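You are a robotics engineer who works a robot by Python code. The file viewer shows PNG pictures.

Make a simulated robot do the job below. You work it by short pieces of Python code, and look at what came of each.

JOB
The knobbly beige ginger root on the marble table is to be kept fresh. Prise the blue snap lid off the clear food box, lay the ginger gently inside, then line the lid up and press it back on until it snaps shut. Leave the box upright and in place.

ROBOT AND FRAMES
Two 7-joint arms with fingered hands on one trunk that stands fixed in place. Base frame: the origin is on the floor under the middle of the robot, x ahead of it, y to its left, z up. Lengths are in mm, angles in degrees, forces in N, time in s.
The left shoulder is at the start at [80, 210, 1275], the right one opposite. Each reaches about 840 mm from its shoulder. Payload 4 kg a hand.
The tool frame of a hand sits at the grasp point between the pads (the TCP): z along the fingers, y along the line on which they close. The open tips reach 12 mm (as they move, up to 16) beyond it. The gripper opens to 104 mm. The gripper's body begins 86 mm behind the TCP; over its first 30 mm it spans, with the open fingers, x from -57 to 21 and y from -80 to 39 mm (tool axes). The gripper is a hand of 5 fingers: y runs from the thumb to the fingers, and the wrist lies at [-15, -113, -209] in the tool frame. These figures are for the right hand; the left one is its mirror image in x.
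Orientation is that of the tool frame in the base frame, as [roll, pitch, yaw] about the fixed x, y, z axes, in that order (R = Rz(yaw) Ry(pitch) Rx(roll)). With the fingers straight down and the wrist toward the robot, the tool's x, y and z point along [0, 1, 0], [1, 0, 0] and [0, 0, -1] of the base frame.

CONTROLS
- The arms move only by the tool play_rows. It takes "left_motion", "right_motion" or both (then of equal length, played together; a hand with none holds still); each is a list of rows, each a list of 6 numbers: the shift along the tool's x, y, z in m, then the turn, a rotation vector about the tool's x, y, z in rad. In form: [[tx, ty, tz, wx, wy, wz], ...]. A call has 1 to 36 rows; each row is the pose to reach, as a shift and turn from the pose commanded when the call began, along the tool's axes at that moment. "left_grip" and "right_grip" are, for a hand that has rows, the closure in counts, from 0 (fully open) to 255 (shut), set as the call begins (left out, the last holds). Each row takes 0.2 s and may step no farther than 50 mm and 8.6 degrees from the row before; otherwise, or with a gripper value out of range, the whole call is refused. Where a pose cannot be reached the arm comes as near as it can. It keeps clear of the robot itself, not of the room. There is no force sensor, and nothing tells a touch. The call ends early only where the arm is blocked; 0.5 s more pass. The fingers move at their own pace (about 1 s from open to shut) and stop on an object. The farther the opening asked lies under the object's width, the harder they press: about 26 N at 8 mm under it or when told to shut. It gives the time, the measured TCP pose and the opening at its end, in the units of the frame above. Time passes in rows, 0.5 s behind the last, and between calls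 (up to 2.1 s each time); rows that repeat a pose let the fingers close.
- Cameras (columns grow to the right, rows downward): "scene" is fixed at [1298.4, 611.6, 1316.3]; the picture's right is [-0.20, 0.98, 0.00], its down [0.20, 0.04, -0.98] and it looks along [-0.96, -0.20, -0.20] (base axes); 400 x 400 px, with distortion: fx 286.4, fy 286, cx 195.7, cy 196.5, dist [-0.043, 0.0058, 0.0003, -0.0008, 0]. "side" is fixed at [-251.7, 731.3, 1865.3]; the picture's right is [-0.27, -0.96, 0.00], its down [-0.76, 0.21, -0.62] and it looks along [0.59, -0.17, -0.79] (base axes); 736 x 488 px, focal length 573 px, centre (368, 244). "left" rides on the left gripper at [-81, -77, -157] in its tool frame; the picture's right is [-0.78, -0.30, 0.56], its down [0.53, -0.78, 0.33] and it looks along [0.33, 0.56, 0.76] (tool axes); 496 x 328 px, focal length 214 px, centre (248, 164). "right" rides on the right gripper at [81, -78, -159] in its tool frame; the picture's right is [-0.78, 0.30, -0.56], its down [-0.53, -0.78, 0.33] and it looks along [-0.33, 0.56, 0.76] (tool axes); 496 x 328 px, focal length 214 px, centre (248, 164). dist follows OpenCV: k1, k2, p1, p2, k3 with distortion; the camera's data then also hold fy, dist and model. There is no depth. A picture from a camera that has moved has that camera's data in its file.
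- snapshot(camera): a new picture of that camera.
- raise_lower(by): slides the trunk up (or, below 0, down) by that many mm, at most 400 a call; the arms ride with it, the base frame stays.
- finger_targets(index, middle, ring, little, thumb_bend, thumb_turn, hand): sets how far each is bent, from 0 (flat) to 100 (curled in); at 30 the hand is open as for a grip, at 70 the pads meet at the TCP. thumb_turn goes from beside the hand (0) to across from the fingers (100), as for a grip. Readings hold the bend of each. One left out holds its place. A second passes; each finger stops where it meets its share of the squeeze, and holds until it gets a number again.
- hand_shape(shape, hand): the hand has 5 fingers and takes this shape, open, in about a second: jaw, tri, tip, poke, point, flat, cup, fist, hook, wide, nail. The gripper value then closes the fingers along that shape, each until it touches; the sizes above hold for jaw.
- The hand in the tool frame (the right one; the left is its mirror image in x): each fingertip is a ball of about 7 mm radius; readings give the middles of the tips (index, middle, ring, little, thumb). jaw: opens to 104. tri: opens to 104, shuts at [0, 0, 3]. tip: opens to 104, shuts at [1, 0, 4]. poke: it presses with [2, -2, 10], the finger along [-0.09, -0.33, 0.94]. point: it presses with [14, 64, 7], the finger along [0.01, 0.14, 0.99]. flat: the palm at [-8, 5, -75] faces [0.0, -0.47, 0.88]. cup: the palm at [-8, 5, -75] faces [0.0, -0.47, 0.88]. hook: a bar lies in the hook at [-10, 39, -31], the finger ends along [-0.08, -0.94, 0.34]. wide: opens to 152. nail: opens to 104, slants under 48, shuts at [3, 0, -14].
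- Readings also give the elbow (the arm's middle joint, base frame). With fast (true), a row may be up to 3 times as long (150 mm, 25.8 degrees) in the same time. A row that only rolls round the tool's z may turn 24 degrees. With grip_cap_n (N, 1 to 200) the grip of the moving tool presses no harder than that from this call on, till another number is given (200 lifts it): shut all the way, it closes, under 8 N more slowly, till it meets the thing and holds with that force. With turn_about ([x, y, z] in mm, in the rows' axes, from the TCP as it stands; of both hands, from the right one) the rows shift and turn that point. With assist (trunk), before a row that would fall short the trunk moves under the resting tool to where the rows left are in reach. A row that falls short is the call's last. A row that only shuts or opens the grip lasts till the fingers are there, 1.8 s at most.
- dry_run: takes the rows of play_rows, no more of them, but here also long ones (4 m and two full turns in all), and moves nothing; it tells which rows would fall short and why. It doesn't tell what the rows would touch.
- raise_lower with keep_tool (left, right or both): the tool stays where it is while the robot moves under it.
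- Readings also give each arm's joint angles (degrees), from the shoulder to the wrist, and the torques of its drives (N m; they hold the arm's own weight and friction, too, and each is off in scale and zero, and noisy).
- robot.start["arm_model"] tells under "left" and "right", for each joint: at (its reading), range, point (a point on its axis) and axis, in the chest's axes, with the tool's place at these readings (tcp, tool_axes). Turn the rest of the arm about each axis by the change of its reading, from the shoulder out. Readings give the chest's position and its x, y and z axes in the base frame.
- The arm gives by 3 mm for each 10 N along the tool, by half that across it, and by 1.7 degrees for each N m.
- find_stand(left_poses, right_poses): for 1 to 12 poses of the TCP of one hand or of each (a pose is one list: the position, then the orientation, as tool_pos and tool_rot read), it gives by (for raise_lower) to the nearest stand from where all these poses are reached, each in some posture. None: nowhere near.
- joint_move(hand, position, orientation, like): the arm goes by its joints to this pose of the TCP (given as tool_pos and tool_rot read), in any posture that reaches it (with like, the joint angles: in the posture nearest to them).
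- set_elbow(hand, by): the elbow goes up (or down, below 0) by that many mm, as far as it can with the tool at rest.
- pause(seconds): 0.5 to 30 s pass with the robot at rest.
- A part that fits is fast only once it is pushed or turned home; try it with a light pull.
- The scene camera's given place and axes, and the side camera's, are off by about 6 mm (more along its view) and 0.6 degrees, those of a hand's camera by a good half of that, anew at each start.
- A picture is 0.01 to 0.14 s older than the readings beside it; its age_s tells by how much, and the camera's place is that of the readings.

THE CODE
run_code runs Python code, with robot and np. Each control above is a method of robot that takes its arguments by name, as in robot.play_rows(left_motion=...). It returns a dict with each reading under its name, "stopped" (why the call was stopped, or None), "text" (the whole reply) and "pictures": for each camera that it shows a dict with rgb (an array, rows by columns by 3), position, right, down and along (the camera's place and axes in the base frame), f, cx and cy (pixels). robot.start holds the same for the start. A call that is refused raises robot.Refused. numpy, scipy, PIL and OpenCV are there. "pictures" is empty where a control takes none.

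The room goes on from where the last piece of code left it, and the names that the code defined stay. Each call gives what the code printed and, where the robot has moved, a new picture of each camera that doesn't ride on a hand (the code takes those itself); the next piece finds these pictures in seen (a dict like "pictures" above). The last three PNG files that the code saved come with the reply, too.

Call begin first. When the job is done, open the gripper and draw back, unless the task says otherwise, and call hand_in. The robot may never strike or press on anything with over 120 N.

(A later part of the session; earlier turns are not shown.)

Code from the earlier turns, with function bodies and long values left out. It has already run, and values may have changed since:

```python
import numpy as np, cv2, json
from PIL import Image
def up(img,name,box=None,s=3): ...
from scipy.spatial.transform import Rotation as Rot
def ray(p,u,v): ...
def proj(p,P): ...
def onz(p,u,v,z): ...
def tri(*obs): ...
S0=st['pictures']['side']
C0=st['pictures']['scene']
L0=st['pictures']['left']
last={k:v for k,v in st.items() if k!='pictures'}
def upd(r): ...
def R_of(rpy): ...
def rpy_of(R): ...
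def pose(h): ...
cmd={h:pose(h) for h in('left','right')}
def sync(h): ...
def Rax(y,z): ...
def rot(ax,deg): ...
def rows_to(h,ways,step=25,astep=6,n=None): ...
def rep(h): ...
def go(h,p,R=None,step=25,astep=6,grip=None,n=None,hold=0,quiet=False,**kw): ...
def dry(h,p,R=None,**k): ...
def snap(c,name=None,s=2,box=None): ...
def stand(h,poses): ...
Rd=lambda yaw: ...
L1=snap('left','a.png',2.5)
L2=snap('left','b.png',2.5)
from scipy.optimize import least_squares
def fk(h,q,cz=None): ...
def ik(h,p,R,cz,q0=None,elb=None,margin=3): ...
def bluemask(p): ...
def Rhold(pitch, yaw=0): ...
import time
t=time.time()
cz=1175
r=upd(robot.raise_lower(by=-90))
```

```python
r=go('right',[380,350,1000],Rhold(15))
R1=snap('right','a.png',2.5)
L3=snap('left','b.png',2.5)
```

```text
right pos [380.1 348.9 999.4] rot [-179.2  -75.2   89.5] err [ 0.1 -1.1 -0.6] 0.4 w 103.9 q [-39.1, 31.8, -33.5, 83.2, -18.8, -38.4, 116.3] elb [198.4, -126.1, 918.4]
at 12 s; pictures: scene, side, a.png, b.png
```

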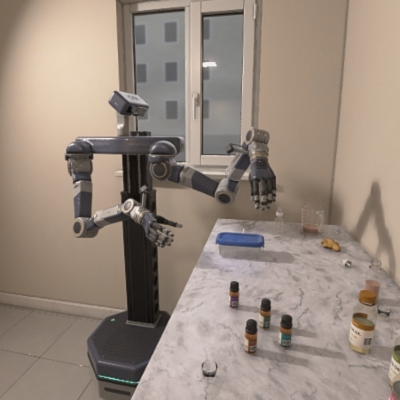

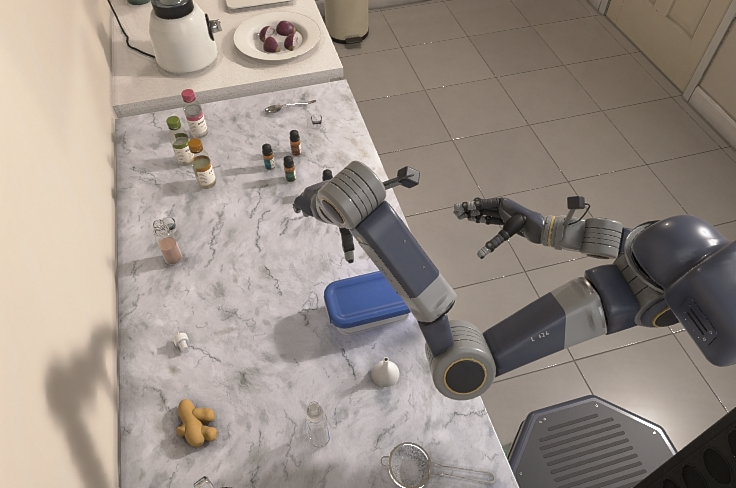

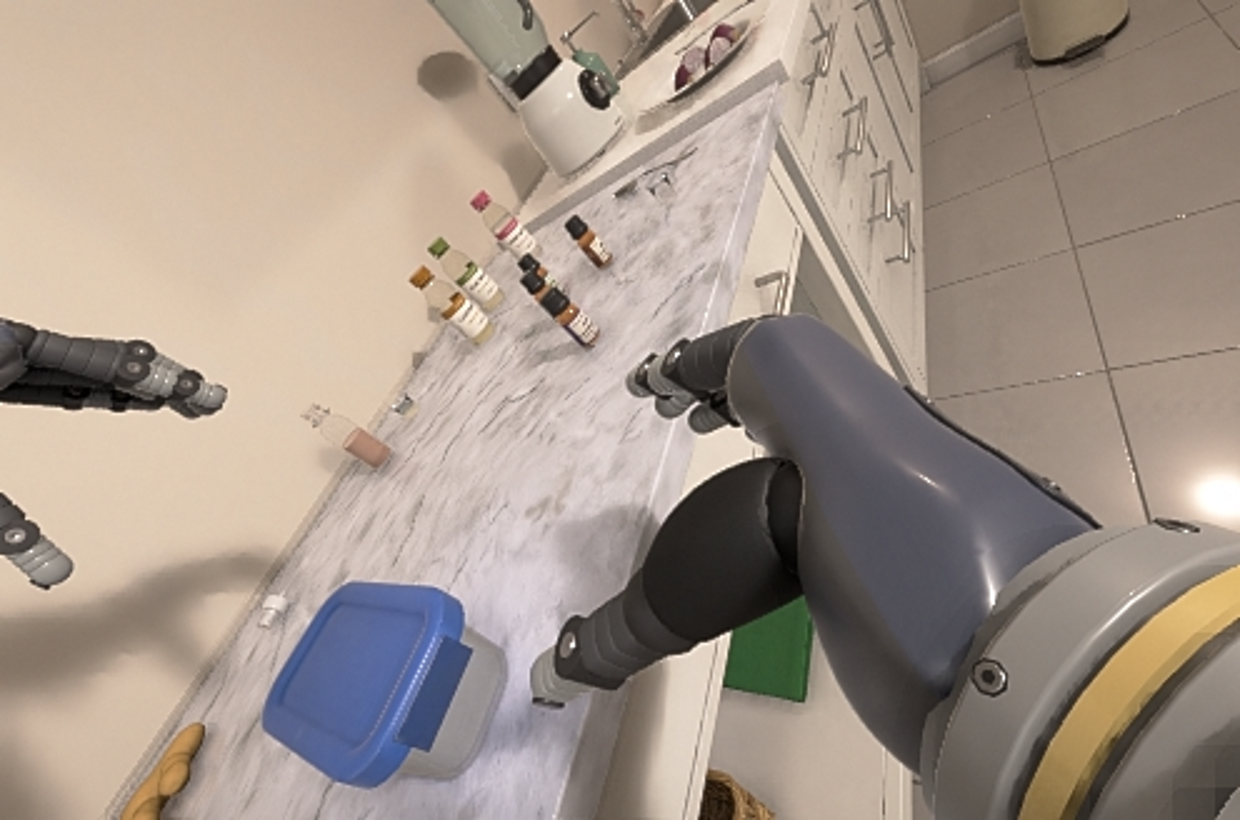

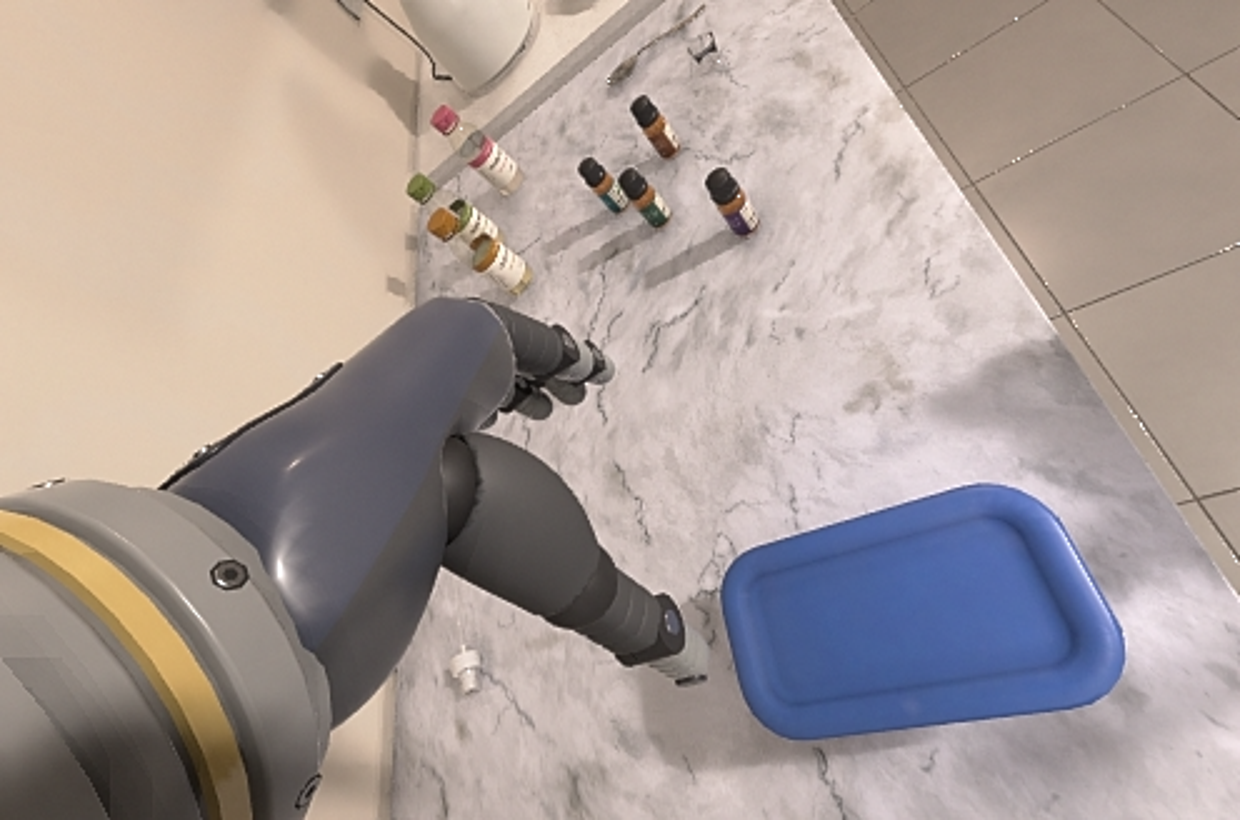

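```python
r=go('right',[320,430,975],Rhold(15))
R2=snap('right','a.png',2.5)
r=go('right',[260,440,975],Rhold(15))
R3=snap('right','b.png',2.5)
L4=snap('left','c.png',2.5)
```

```text
right pos [318.5 430.4 974.8] rot [-179.2  -75.2   89.5] err [-1.5  0.4 -0.2] 0.4 w 103.9 q [-55.9, 39.1, -31.5, 66.7, -36.7, -39.6, 137.7] elb [186.9, -68.0, 940.8]
right pos [258.3 439.8 975.6] rot [-179.2  -75.2   89.5] err [-1.7 -0.2  0.6] 0.4 w 103.9 q [-63.4, 38.7, -31.6, 67.4, -42.2, -46.4, 143.1] elb [166.6, -57.8, 940.2]
at 14 s; pictures: scene, side, a.png, b.png, c.png
```

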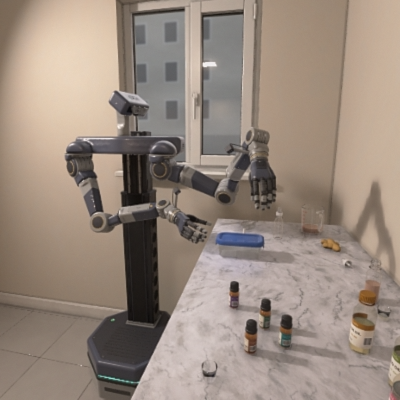

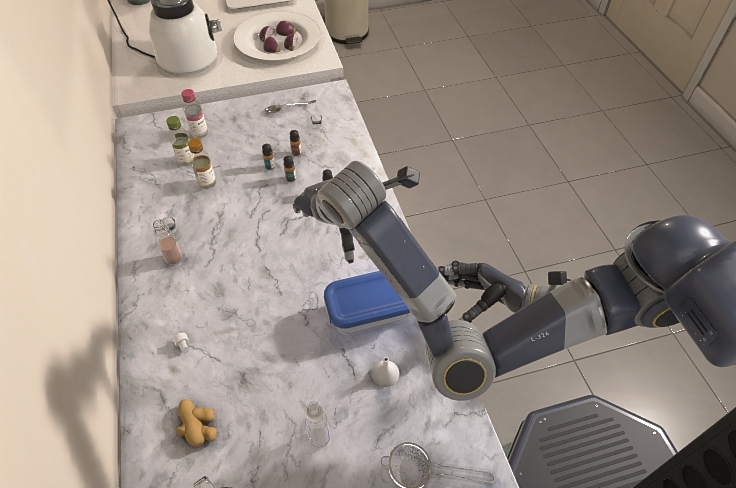

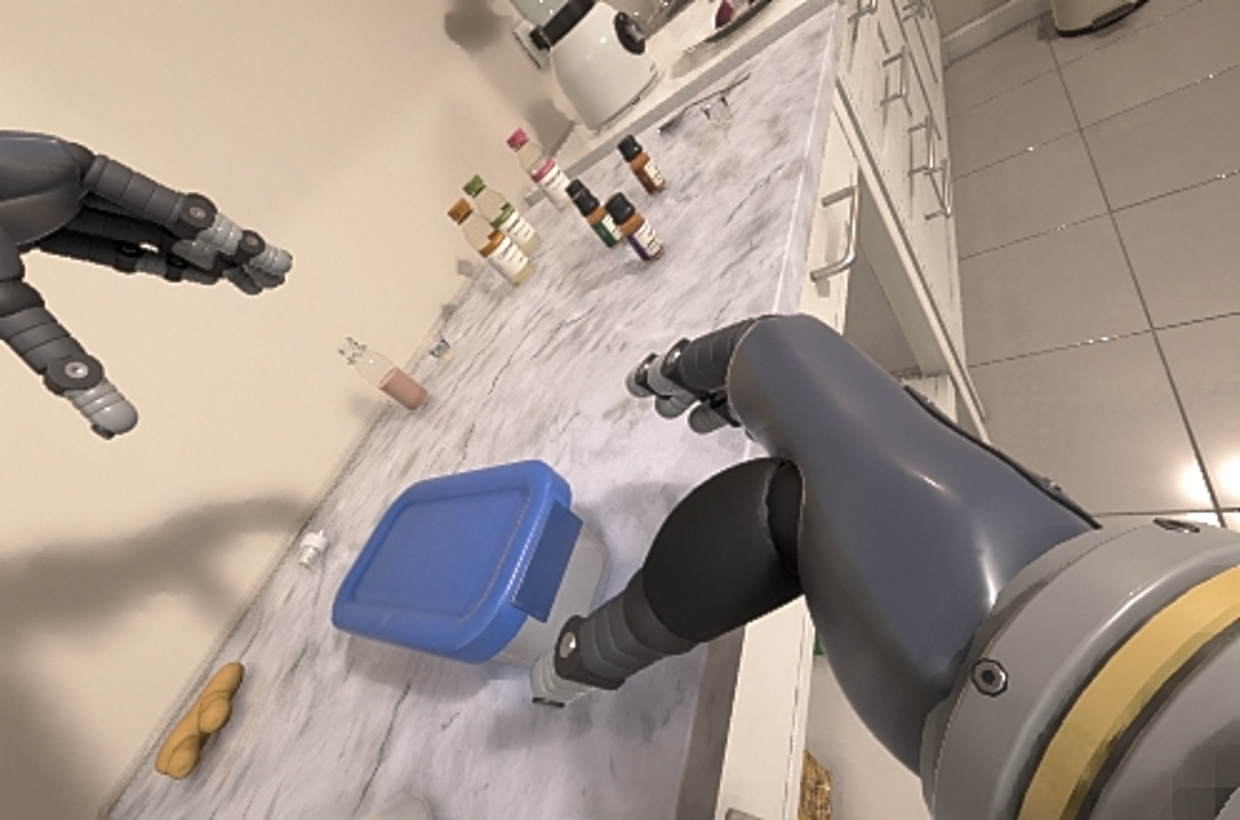

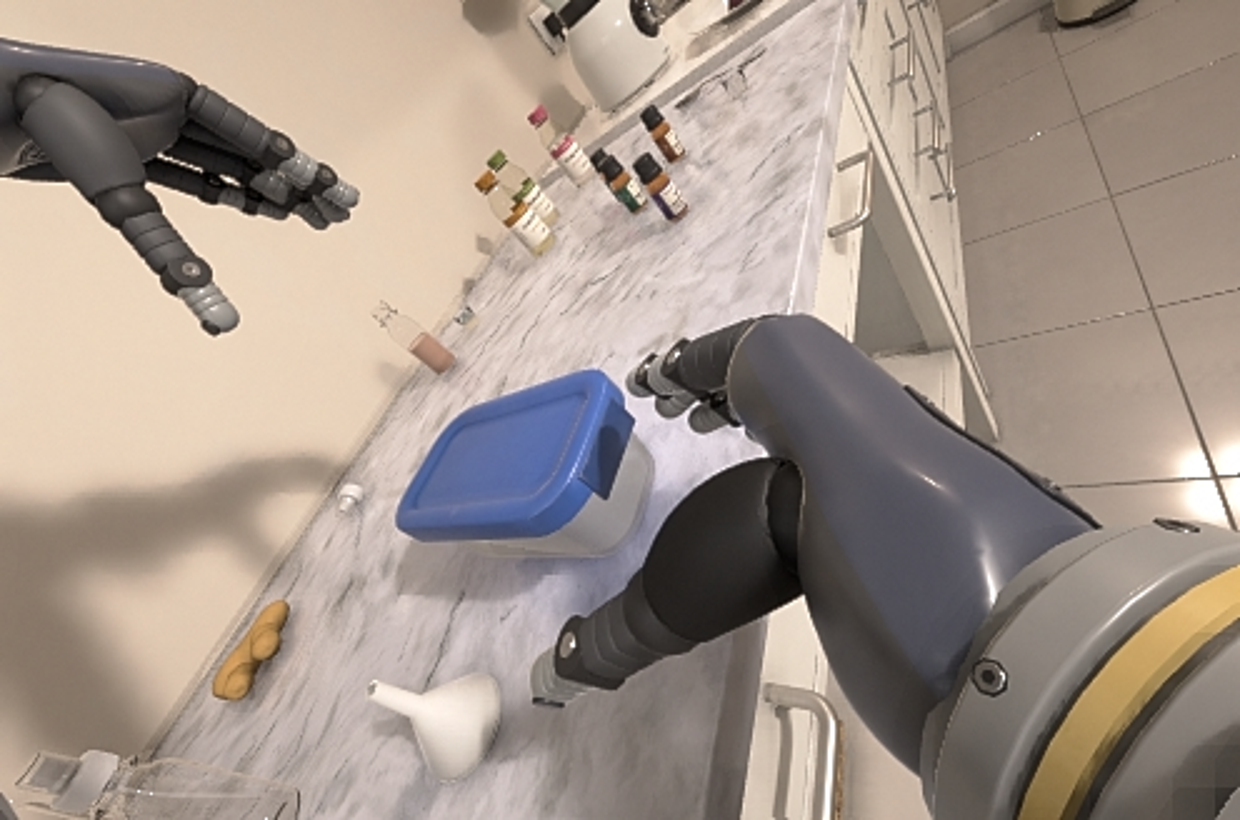

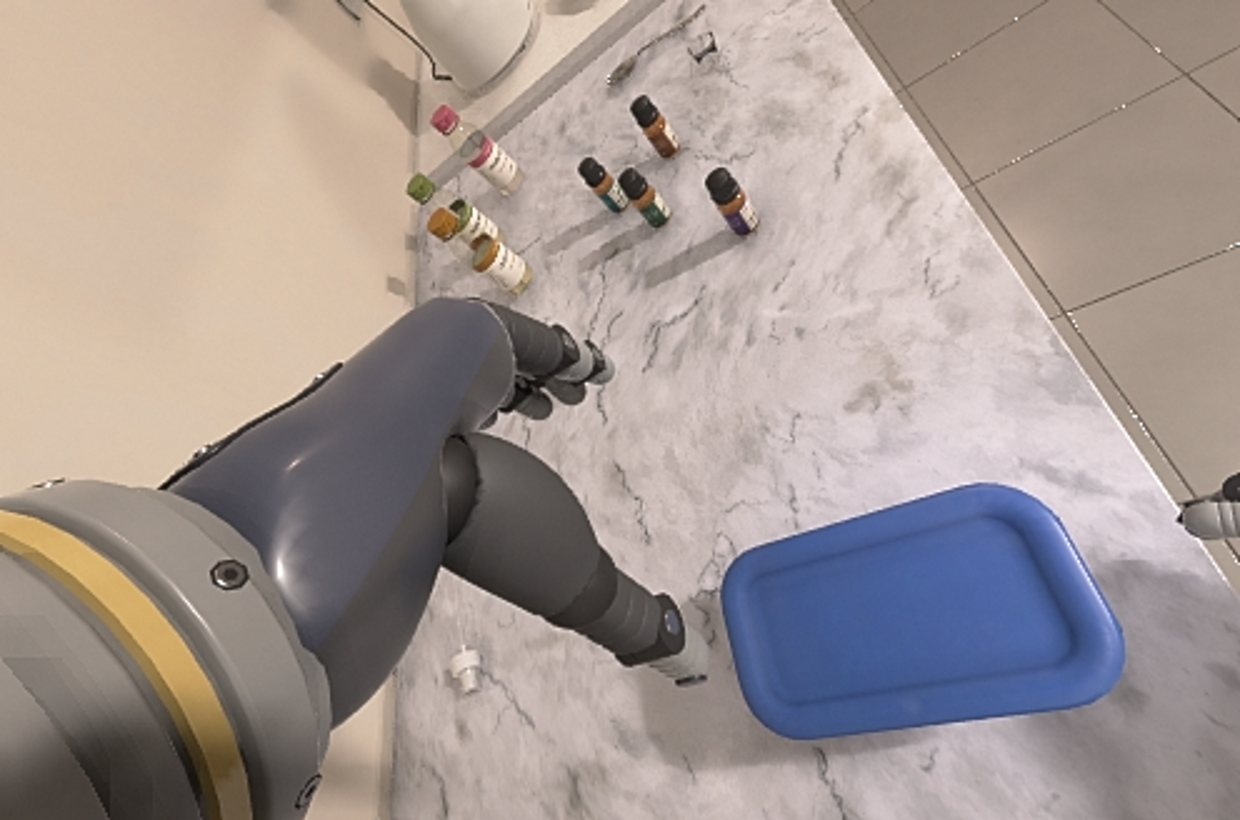

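```python
def ortho(p,z,x0,x1,y0,y1,s=1.0):
    # image: columns = -y (left to right), rows = -x
    xs=np.arange(x1,x0,-1/s);ys=np.arange(y1,y0,-1/s)
    X,Y=np.meshgrid(xs,ys,indexing='ij');P=np.stack([X.ravel(),Y.ravel(),np.full(X.size,z)],1)
    uv=proj(p,P);bad=((P-p['position'])@p['along'])<10;uv[bad]=-100
    uv=uv.reshape(X.shape+(2,)).astype(np.float32)
    return cv2.remap(np.ascontiguousarray(p['rgb']).astype(np.uint8),uv[...,0],uv[...,1],cv2.INTER_CUBIC)
views=dict(S0=S0,L0=L0,L1=L1,L2=L2,L3=L3,R1=R1,R2=R2,R3=R3)
ims=[ortho(p,900,100,750,400,1000,0.6) for p in views.values()]
Image.fromarray(np.vstack([np.hstack(ims[:4]),np.hstack(ims[4:])])).save('a.png')
def crop(p,c,w,s): 
    im=Image.fromarray(p['rgb'].astype(np.uint8)).crop((c[0]-w,c[1]-w,c[0]+w,c[1]+w));return np.array(im.resize((2*w*s,2*w*s),Image.BICUBIC))
Image.fromarray(np.hstack([crop(R1,(155,270),55,6),crop(R3,(210,187),55,6)])).save('b.png')
```

```text
at 14 s; pictures: a.png, b.png
```

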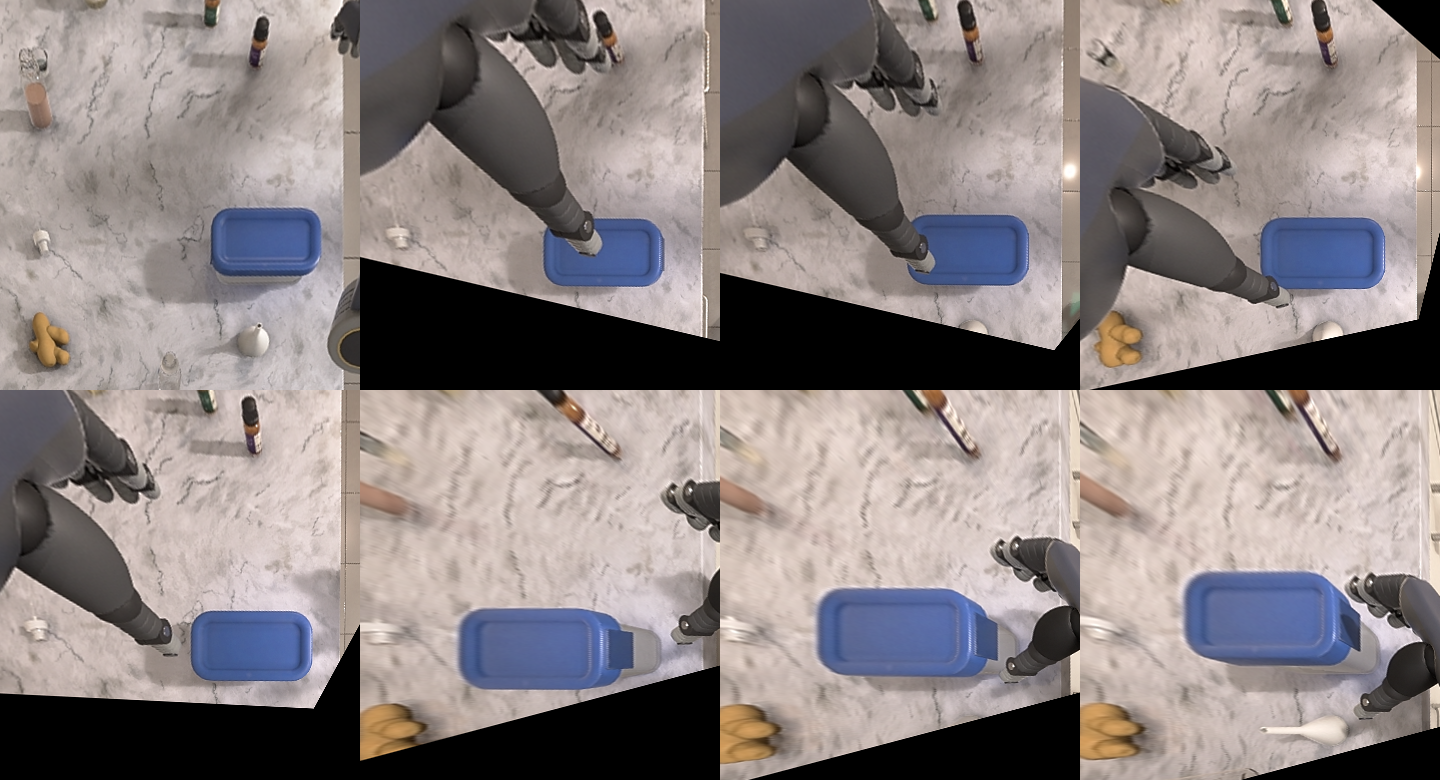

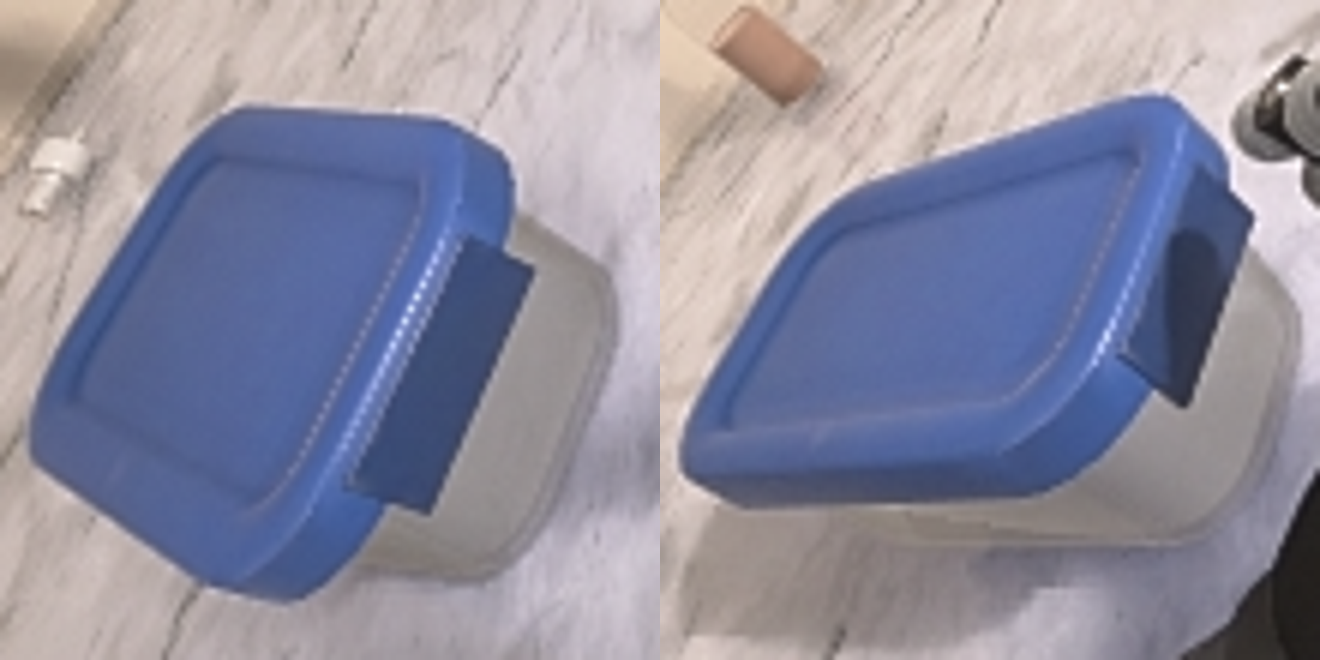

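```python
CAL={'L':np.zeros(6),'R':np.zeros(6),'S':np.zeros(6),'C':np.zeros(6)}
def cal(p,k,d=None):
    d=CAL[k] if d is None else d
    A=np.stack([p['right'],p['down'],p['along']],1)
    q=dict(p);q['position']=np.array(p['position'])+A@d[:3]
    A2=A@Rot.from_rotvec(np.radians(d[3:])).as_matrix()
    q['right'],q['down'],q['along']=A2.T
    if 'dist' not in p: q['cx']=p['cx']-.5;q['cy']=p['cy']-.5
    return q
def matches(views,zt=900,x0=100,x1=1000,y0=430,y1=1040):
    O={};M={}
    for n,p in views.items():
        o=ortho(cal(p,n[0]),zt,x0,x1,y0,y1,1.0);g=cv2.cvtColor(o,cv2.COLOR_RGB2GRAY).astype(np.float32)
        sat=o.max(2).astype(int)-o.min(2)
        bad=(cv2.GaussianBlur(g,(0,0),3)<105)|(sat>38)
        M[n]=cv2.dilate(bad.astype(np.uint8),np.ones((9,9)))==0
        O[n]=cv2.GaussianBlur(g,(0,0),1.5)-cv2.GaussianBlur(g,(0,0),8)
    out=[];names=list(views);w=24;s=14
    for i,a in enumerate(names):
        for b in names[i+1:]:
            for r0 in range(w+s,O[a].shape[0]-w-s,30):
                for c0 in range(w+s,O[a].shape[1]-w-s,30):
                    if not(M[a][r0-w:r0+w,c0-w:c0+w].all() and M[b][r0-w:r0+w,c0-w:c0+w].all()):continue
                    T=O[a][r0-w:r0+w,c0-w:c0+w];I=O[b][r0-w-s:r0+w+s,c0-w-s:c0+w+s]
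                    res=cv2.matchTemplate(I,T,cv2.TM_CCOEFF_NORMED);_,mx,_,(cx,cy)=cv2.minMaxLoc(res)
                    if mx<0.78 or not(0<cx<2*s and 0<cy<2*s):continue
                    dx=.5*(res[cy,cx-1]-res[cy,cx+1])/(res[cy,cx-1]-2*mx+res[cy,cx+1]);dy=.5*(res[cy-1,cx]-res[cy+1,cx])/(res[cy-1,cx]-2*mx+res[cy+1,cx])
                    Pa=[x1-r0,y1-c0,zt];Pb=[x1-(r0+cy+dy-s),y1-(c0+cx+dx-s),zt]
                    out.append((a,b,proj(cal(views[a],a[0]),Pa)[0],proj(cal(views[b],b[0]),Pb)[0]))
    return out
def onzv(p,uv,z):
    d=p['along'][None]+((uv[:,0]-p['cx'])/p['f'])[:,None]*p['right']+((uv[:,1]-p['cy'])/p['f'])[:,None]*p['down']
    return p['position']+d*((z-p['position'][2])/d[:,2])[:,None]
def bundle(views,ms):
    from collections import defaultdict
    G=defaultdict(list)
    for a,b,u,v in ms:G[a,b].append(np.r_[u,v])
    G={k:np.array(v) for k,v in G.items()};print({k:len(v) for k,v in G.items()})
    names=list(views)
    def f(x):
        D={'L':x[0:6],'R':x[6:12],'S':x[12:18]};zt=x[18];e=[]
        V={n:cal(views[n],n[0],D[n[0]]+x[19+6*i:25+6*i]) for i,n in enumerate(names)}
        for (a,b),g in G.items():
            P=onzv(V[a],g[:,:2],zt);e.append((proj(V[b],P)-g[:,2:]).ravel()/0.7)
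        e+=[x[0:6]/[2,2,2,.25,.25,.25],x[6:12]/[2,2,2,.25,.25,.25],x[12:18]/[4,4,6,.4,.4,.4]]
        e.append((x[19:].reshape(-1,6)/[.5,.5,.5,.08,.08,.08]).ravel())
        return np.concatenate(e)
    x0=np.zeros(19+6*len(names));x0[18]=900
    s=least_squares(f,x0,loss='soft_l1');print('rms',np.sqrt(np.mean(s.fun**2)),np.median(abs(s.fun)))
    CAL['L'],CAL['R'],CAL['S']=s.x[0:6],s.x[6:12],s.x[12:18]
    with np.printoptions(precision=2): print(CAL,s.x[18])
    return s.x[18]
ms=matches(views);ZT=bundle(views,ms)
```

```text
{('S0', 'L0'): 82, ('S0', 'L1'): 78, ('S0', 'L2'): 124, ('S0', 'L3'): 112, ('S0', 'R1'): 127, ('S0', 'R2'): 134, ('S0', 'R3'): 133, ('L0', 'L1'): 74, ('L0', 'L2'): 37, ('L0', 'L3'): 63, ('L0', 'R1'): 62, ('L0', 'R2'): 51, ('L0', 'R3'): 46, ('L1', 'L2'): 45, ('L1', 'L3'): 80, ('L1', 'R1'): 58, ('L1', 'R2'): 44, ('L1', 'R3'): 38, ('L2', 'L3'): 76, ('L2', 'R1'): 73, ('L2', 'R2'): 68, ('L2', 'R3'): 63, ('L3', 'R1'): 83, ('L3', 'R2'): 68, ('L3', 'R3'): 63, ('R1', 'R2'): 153, ('R1', 'R3'): 139, ('R2', 'R3'): 171}
rms 0.33434748513090334 0.08997065281164396
{'L': array([ 0.16,  3.63, -5.43, -0.54, -0.14, -0.09]), 'R': array([ 0.33,  0.67, -0.94, -0.18, -0.07,  0.08]), 'S': array([-3.01,  1.76,  5.48, -0.01, -0.1 ,  0.  ]), 'C': array([0., 0., 0., 0., 0., 0.])} 896.3597877132344
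at 14 s; pictures: none, as the robot has not moved
```

```python
def rrect(L,W,r,z,c=(0,0),yaw=0,n=7):
    P=[]
    for k,(sx,sy) in enumerate([(1,1),(-1,1),(-1,-1),(1,-1)]):
        for a in np.linspace(0,np.pi/2,n)+k*np.pi/2:
            P.append([sx*(W/2-r)+r*np.cos(a),sy*(L/2-r)+r*np.sin(a),z])
    P=np.array(P)@rot([0,0,1],yaw).T;P[:,:2]+=c;return P
def lidpts(x):
    cx,cy,yaw,L,W,r,zb,zt,bev=x
    return np.vstack([rrect(L,W,r,zb,(cx,cy),yaw),rrect(L,W,r,zt-bev,(cx,cy),yaw),rrect(L-.6*bev,W-.6*bev,r-.3*bev,zt-.3*bev,(cx,cy),yaw),rrect(L-2*bev,W-2*bev,r-bev,zt,(cx,cy),yaw)])
def bluecont(p,s=4):
    a=cv2.resize(p['rgb'].astype(np.float32),None,fx=s,fy=s,interpolation=cv2.INTER_CUBIC)
    b=(a[...,2]-a[...,0]);m=(b>25)
    n,l,stt,c=cv2.connectedComponentsWithStats(m.astype(np.uint8));i=1+np.argmax(stt[1:,4])
    c=max(cv2.findContours((l==i).astype(np.uint8),cv2.RETR_EXTERNAL,cv2.CHAIN_APPROX_NONE)[0],key=len)[:,0]
    return (c+.5)/s-.5
ang=np.linspace(0,2*np.pi,72,endpoint=False);DIR=np.stack([np.cos(ang),np.sin(ang)])
use=dict(S0=S0,L1=L1,L2=L2,L3=L3,R1=R1,R2=R2,R3=R3)
sup={n:(bluecont(p)@DIR).max(0) for n,p in use.items()}
VV={n:cal(p,n[0]) for n,p in use.items()}
flap=[tri((VV['R1'],100+(a+.5)/6-.5,215+(b+.5)/6-.5),(VV['R3'],155+(c-660+.5)/6-.5,132+(d+.5)/6-.5)) for a,b,c,d in [(535,266,1255,218),(430,513,1185,407),(347,485,1117,353),(468,237,1203,163)]]
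for f_ in flap:print(f_)
def fl(x,zf=937,wf=51):
    P=np.array([[sx*wf/2,sy*(x[3]/2+1),zf] for sx in(1,-1) for sy in(1,-1)])@rot([0,0,1],x[2]).T;P[:,:2]+=x[:2];return P
def f(x):
    P=np.vstack([lidpts(x[:9]),fl(x,x[9])])
    return np.concatenate([(proj(VV[n],P)@DIR).max(0)-sup[n] for n in use]+[[(x[8]-3)*.5]])
s=least_squares(f,[320,568,0,168,98,20,945,960,3,937],loss='soft_l1',f_scale=.3);LID=s.x;print(LID,np.median(abs(s.fun)))
def overlay(p,k,curves,name,box=None,s=4,pts=None):
    q=cal(p,k);im=Image.fromarray(p['rgb'].astype(np.uint8));box=box or (0,0,im.width,im.height)
    a=np.array(im.crop(box).resize((int((box[2]-box[0])*s),int((box[3]-box[1])*s)),Image.BICUBIC))
    for P in curves:
        uv=(proj(q,P)+.5-box[:2])*s-.5;cv2.polylines(a,[np.round(uv).astype(np.int32)],True,(255,255,0),1)
    if pts is not None:
        for P in pts:
            uv=(proj(q,P)[0]+.5-box[:2])*s-.5;rr=7*q['f']/((P-q['position'])@q['along'])*s
            cv2.circle(a,tuple(int(x) for x in uv),int(abs(rr)),(255,0,0),1)
    if name:Image.fromarray(a).save(name)
    return a
def tips(h):
    p,R=pose(h);return np.array(last[h+'_fingertips'])@R.T+p
cs=[rrect(*LID[3:6],LID[6],LID[:2],LID[2]),rrect(140,72,16,ZT,LID[:2],LID[2])]
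overlay(R3,'R',cs,'a.png',(60,50,320,300),4,np.vstack([tips('left'),tips('right')]))
overlay(L4,'L',cs,'b.png',(200,110,496,320),4,np.vstack([tips('left'),tips('right')]))
```

```text
(array([337.8, 491.6, 934.9]), [0.2, 0.2])
(array([287.9, 490.7, 935.6]), [0.4, 0.4])
(array([287.9, 491.2, 956.3]), [0.6, 0.6])
(array([336.9, 489.7, 955.6]), [0.1, 0.1])
[311.3 572.   -0.2 166.1  94.1  27.  946.  961.4  -1.3 940.3] 0.47153275743292156
at 14 s; pictures: a.png, b.png
```

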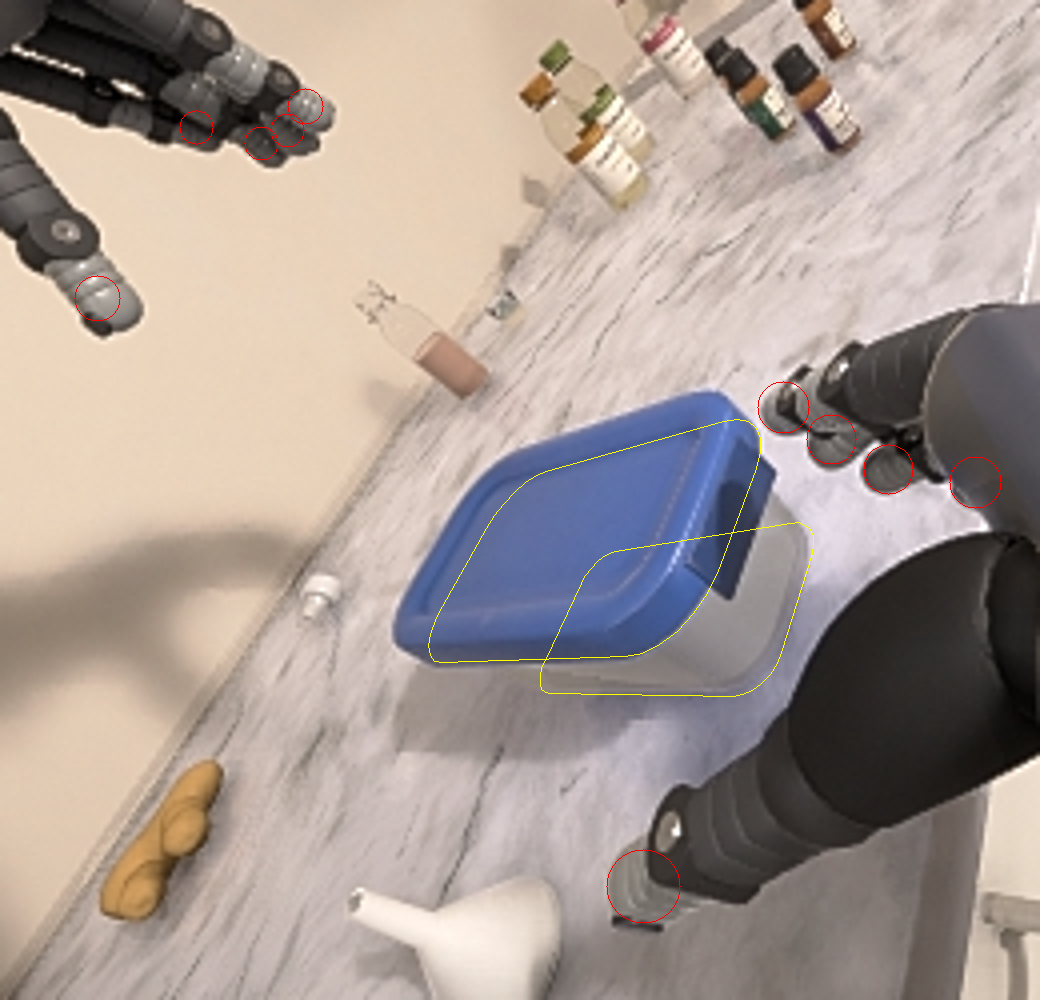

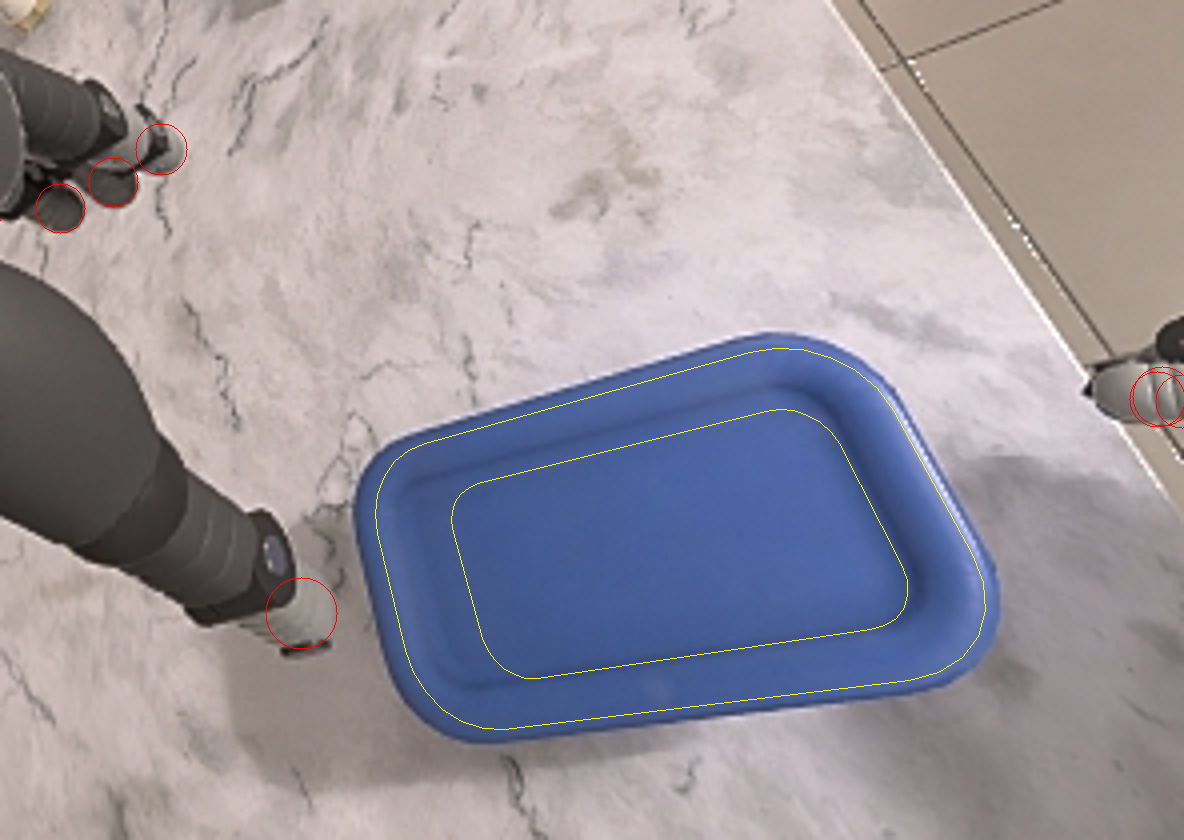

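```python
OFF={k:np.zeros(3) for k in 'LRSC'}   # true = reported + OFF
_cal=cal
def calw(p,k,d=None,o=None):
    q=_cal(p,k,d);q['position']=q['position']+(OFF[k] if o is None else o);return q
from collections import defaultdict
G=defaultdict(list)
for a,b,u,v in ms:G[a,b].append(np.r_[u,v])
G={k:np.array(v) for k,v in G.items()};names=list(views)
tl=tips('left');tr=tips('right')
ownL=[(tl[0],np.array([161,149])/4+[200,110]-.5),(tl[2],np.array([60,208])/4+[200,110]-.5)]
ownR=[(tr[0],np.array([783,408])/4+[60,50]-.5),(tr[2],np.array([888,468])/4+[60,50]-.5)]
flobs=[(100+(a+.5)/6-.5,215+(b+.5)/6-.5,155+(c-660+.5)/6-.5,132+(d+.5)/6-.5) for a,b,c,d in [(535,266,1255,218),(430,513,1185,407)]]
def f(x):
    D={'L':x[0:6],'R':x[6:12],'S':x[12:18]};zt=x[18];O={'L':x[19:22],'R':x[22:25],'S':np.zeros(3)};lid=x[25:35];e=[]
    V={n:calw(views[n],n[0],D[n[0]]+x[35+6*i:41+6*i],O[n[0]]) for i,n in enumerate(names)}
    for (a,b),g in G.items():
        P=onzv(V[a],g[:,:2],zt);e.append((proj(V[b],P)-g[:,2:]).ravel()/0.5)
    P=np.vstack([lidpts(lid[:9]),fl(lid,lid[9],50)])
    e+=[((proj(V[n],P)@DIR).max(0)-sup[n]+x[-1])/0.7 for n in use]+[[(lid[8]-3)]]
    for Pq,uv in ownL:e.append((proj(_cal(L4,'L',D['L']),Pq)[0]-uv)/.3)
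    for Pq,uv in ownR:e.append((proj(_cal(R3,'R',D['R']),Pq)[0]-uv)/.3)
    e+=[x[0:6]/[2,2,2,.25,.25,.25],x[6:12]/[2,2,2,.25,.25,.25],x[12:18]/[4,4,6,.4,.4,.4],x[19:25]/4]
    e.append((x[35:-1].reshape(-1,6)/[.6,.6,.6,.1,.1,.1]).ravel());e.append([x[-1]/.3])
    return np.concatenate(e)
x0=np.zeros(36+6*len(names));x0[18]=898;x0[25:35]=[313,572,0,166,95,24,945,960,3,936]
s=least_squares(f,x0,loss='soft_l1');x=s.x
CAL['L'],CAL['R'],CAL['S']=x[0:6],x[6:12],x[12:18];ZT=x[18];OFF['L']=x[19:22];OFF['R']=x[22:25];LID=x[25:35]
with np.printoptions(precision=2):print(CAL,ZT,OFF,LID,x[-1],np.sqrt(np.mean(s.fun**2)))
cal=calw
def tips(h):
    p,R=pose(h);return np.array(last[h+'_fingertips'])@R.T+p+OFF[h[0].upper()]
cs=[rrect(*LID[3:6],LID[6],LID[:2],LID[2]),rrect(140,72,16,ZT,LID[:2],LID[2])]
overlay(R3,'R',cs,'a.png',(60,50,320,300),4,np.vstack([tips('left'),tips('right')]))
overlay(L4,'L',cs,'b.png',(200,110,496,320),4,np.vstack([tips('left'),tips('right')]))
overlay(seen['scene'],'C',cs,'c.png',(150,150,300,270),7,np.vstack([tips('left'),tips('right')]))
```

```text
{'L': array([ 0.37,  4.07, -4.3 , -0.48, -0.13, -0.07]), 'R': array([ 0.44,  0.91, -0.59, -0.17, -0.02,  0.1 ]), 'S': array([-3.79,  2.66,  2.68,  0.06, -0.05,  0.03]), 'C': array([0., 0., 0., 0., 0., 0.])} 895.4085837796472 {'L': array([ 0.2 , -1.26,  1.74]), 'R': array([ 0.09, -1.92,  0.64]), 'S': array([0., 0., 0.]), 'C': array([0., 0., 0.])} [312.24 571.75  -0.2  169.28  97.69  28.32 946.64 962.42   0.82 939.17] -0.512929764278387 0.49128927831377966
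at 14 s; pictures: a.png, b.png, c.png
```

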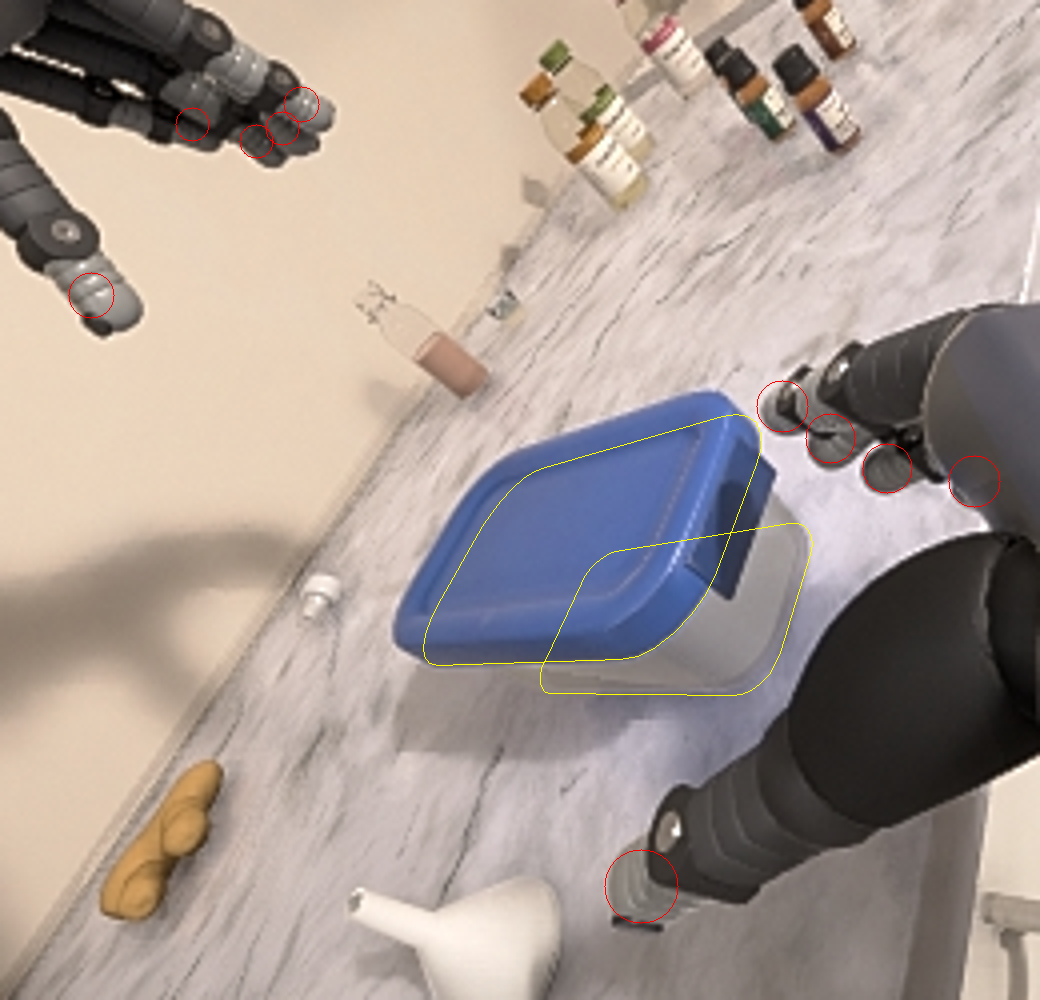

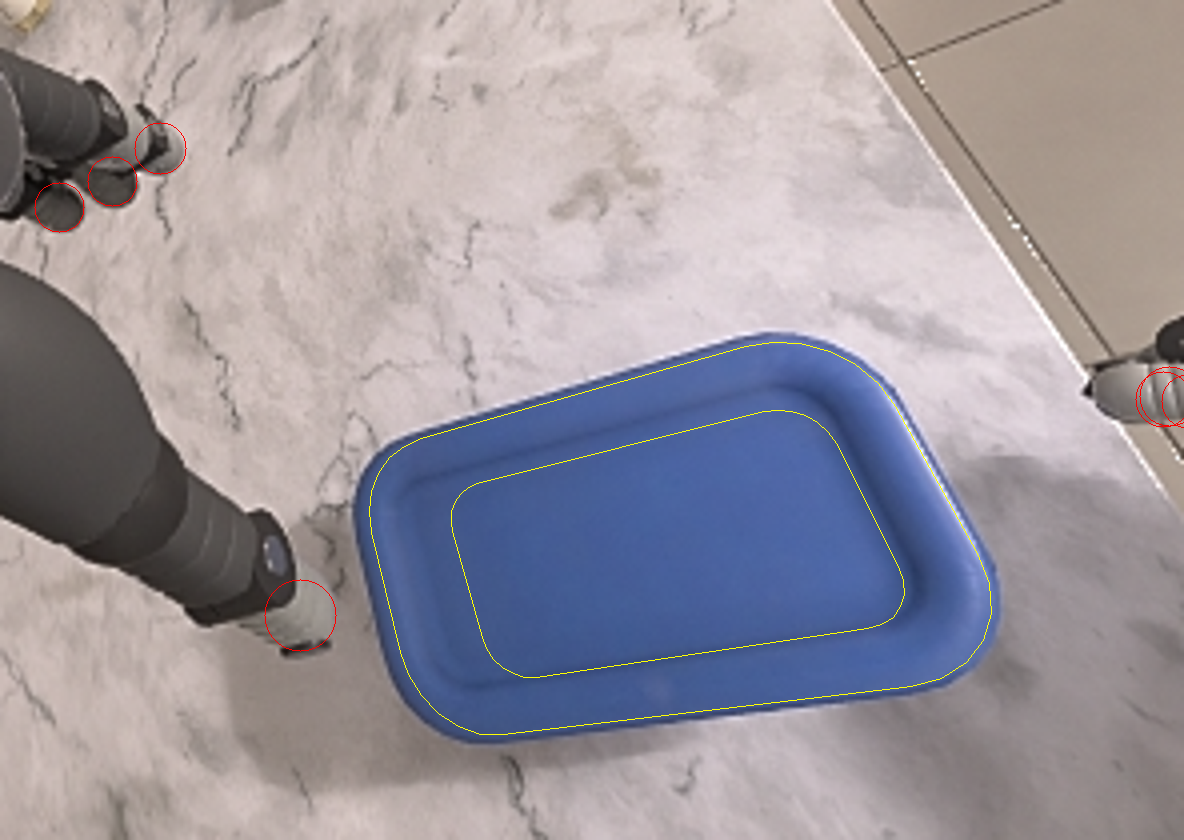

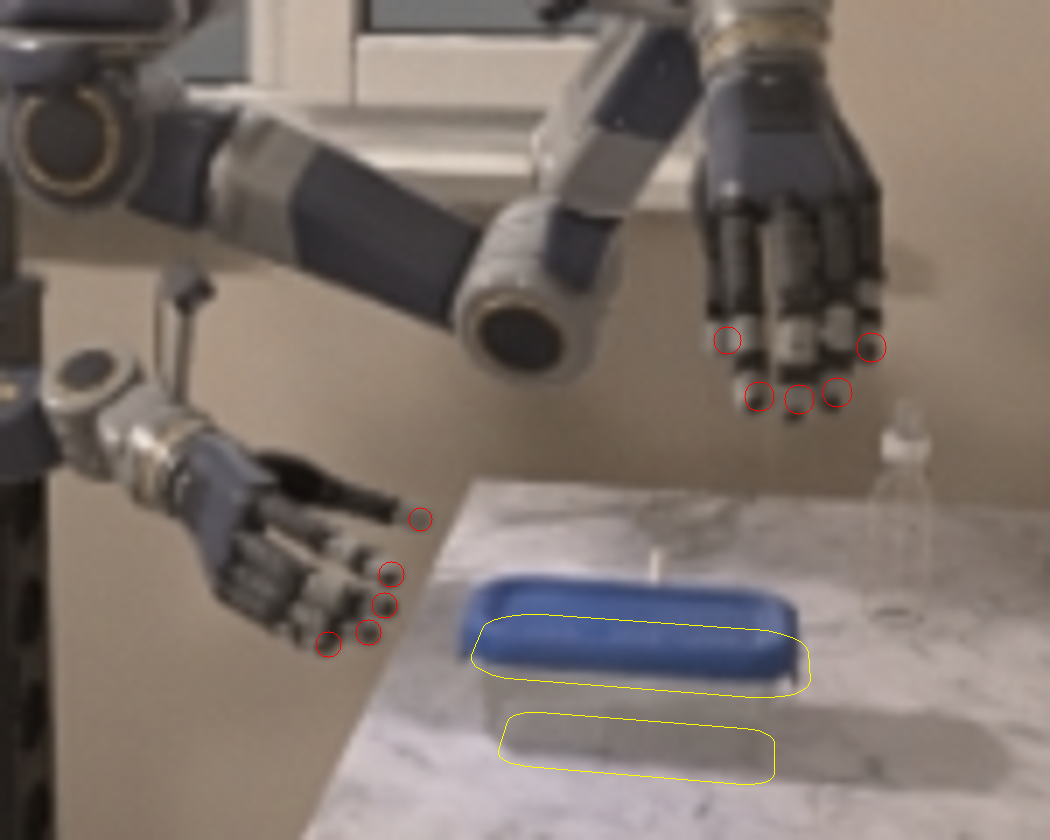

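```python
def planeview(p,k,o,ex,ey,rx,ry,s=3,grid=20):
    q=cal(p,k);xs=np.arange(rx[0],rx[1],1/s);ys=np.arange(ry[0],ry[1],1/s);X,Y=np.meshgrid(xs,ys)
    P=o+X.ravel()[:,None]*np.array(ex)+Y.ravel()[:,None]*np.array(ey)
    uv=proj(q,P).reshape(X.shape+(2,)).astype(np.float32)
    a=cv2.remap(np.ascontiguousarray(p['rgb']).astype(np.uint8),uv[...,0],uv[...,1],cv2.INTER_CUBIC)
    if grid:
        b=a.copy()
        for g in range(int(np.ceil(rx[0]/grid))*grid,int(rx[1]),grid):
            c=int((g-rx[0])*s);cv2.line(b,(c,0),(c,a.shape[0]),(0,255,0),1);cv2.putText(a,str(g),(c+2,12),0,.4,(255,0,0),1)
        for g in range(int(np.ceil(ry[0]/grid))*grid,int(ry[1]),grid):
            c=int((g-ry[0])*s);cv2.line(b,(0,c),(a.shape[1],c),(0,255,0),1);cv2.putText(a,str(g),(2,c-2),0,.4,(255,0,0),1)
        a=cv2.addWeighted(a,.75,b,.25,0)
    return a
def grip(h,g,n=3,**k):
    r=go(h,cmd[h][0],None,grip=g,n=n,**k);print(last[h+'_bend'],last[h+'_fingertips']);return r
go('left',[358,620,1070],Rd(0))
out=[]
for g in (0,62):
    grip('left',g)
    p=snap('right');P,R=pose('left')
    a=planeview(p,'R',P+OFF['L']+R@[-4,0,0],R[:,1],R[:,2],(-100,100),(-140,40),3.5)
    for t in last['left_fingertips']: cv2.circle(a,(int((t[1]+100)*3.5),int((t[2]+140)*3.5)),24,(255,0,0),1)
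    out.append(a)
Image.fromarray(np.hstack(out)).save('a.png')
```

```text
left pos [ 358.5  618.8 1068.1] rot [-179.9    0.3   89.8] err [ 0.5 -1.2 -1.9] 0.4 w 103.7 q [86.7, 70.6, -30.8, 71.8, 66.9, -102.8, -33.4] elb [84.2, 489.0, 1068.5]
left pos [ 358.   618.9 1067.9] rot [-179.9    0.4   89.8] err [ 0.  -1.1 -2.1] 0.5 w 103.7 q [86.7, 70.6, -30.8, 71.9, 66.9, -102.8, -33.4] elb [87.5, 489.3, 1068.7]
[30.0, 30.0, 30.0, 30.0, 30.0, 97.0] [[-5.9, 57.8, 3.2], [11.7, 59.1, 4.0], [28.2, 59.9, 0.5], [42.6, 57.2, -19.2], [-0.3, -59.2, 2.1]]
left pos [ 358.   618.8 1067.9] rot [-179.9    0.4   89.8] err [ 0.  -1.2 -2.1] 0.5 w 79.8 q [86.7, 70.6, -30.8, 71.9, 66.9, -102.8, -33.4] elb [87.5, 489.3, 1068.7]
[40.0, 40.0, 40.0, 40.0, 39.0, 99.0] [[-5.4, 45.3, 4.0], [11.3, 47.1, 4.0], [26.3, 47.3, -0.1], [42.4, 47.8, -15.0], [0.3, -47.6, 3.3]]
at 18 s; pictures: scene, side, a.png
```

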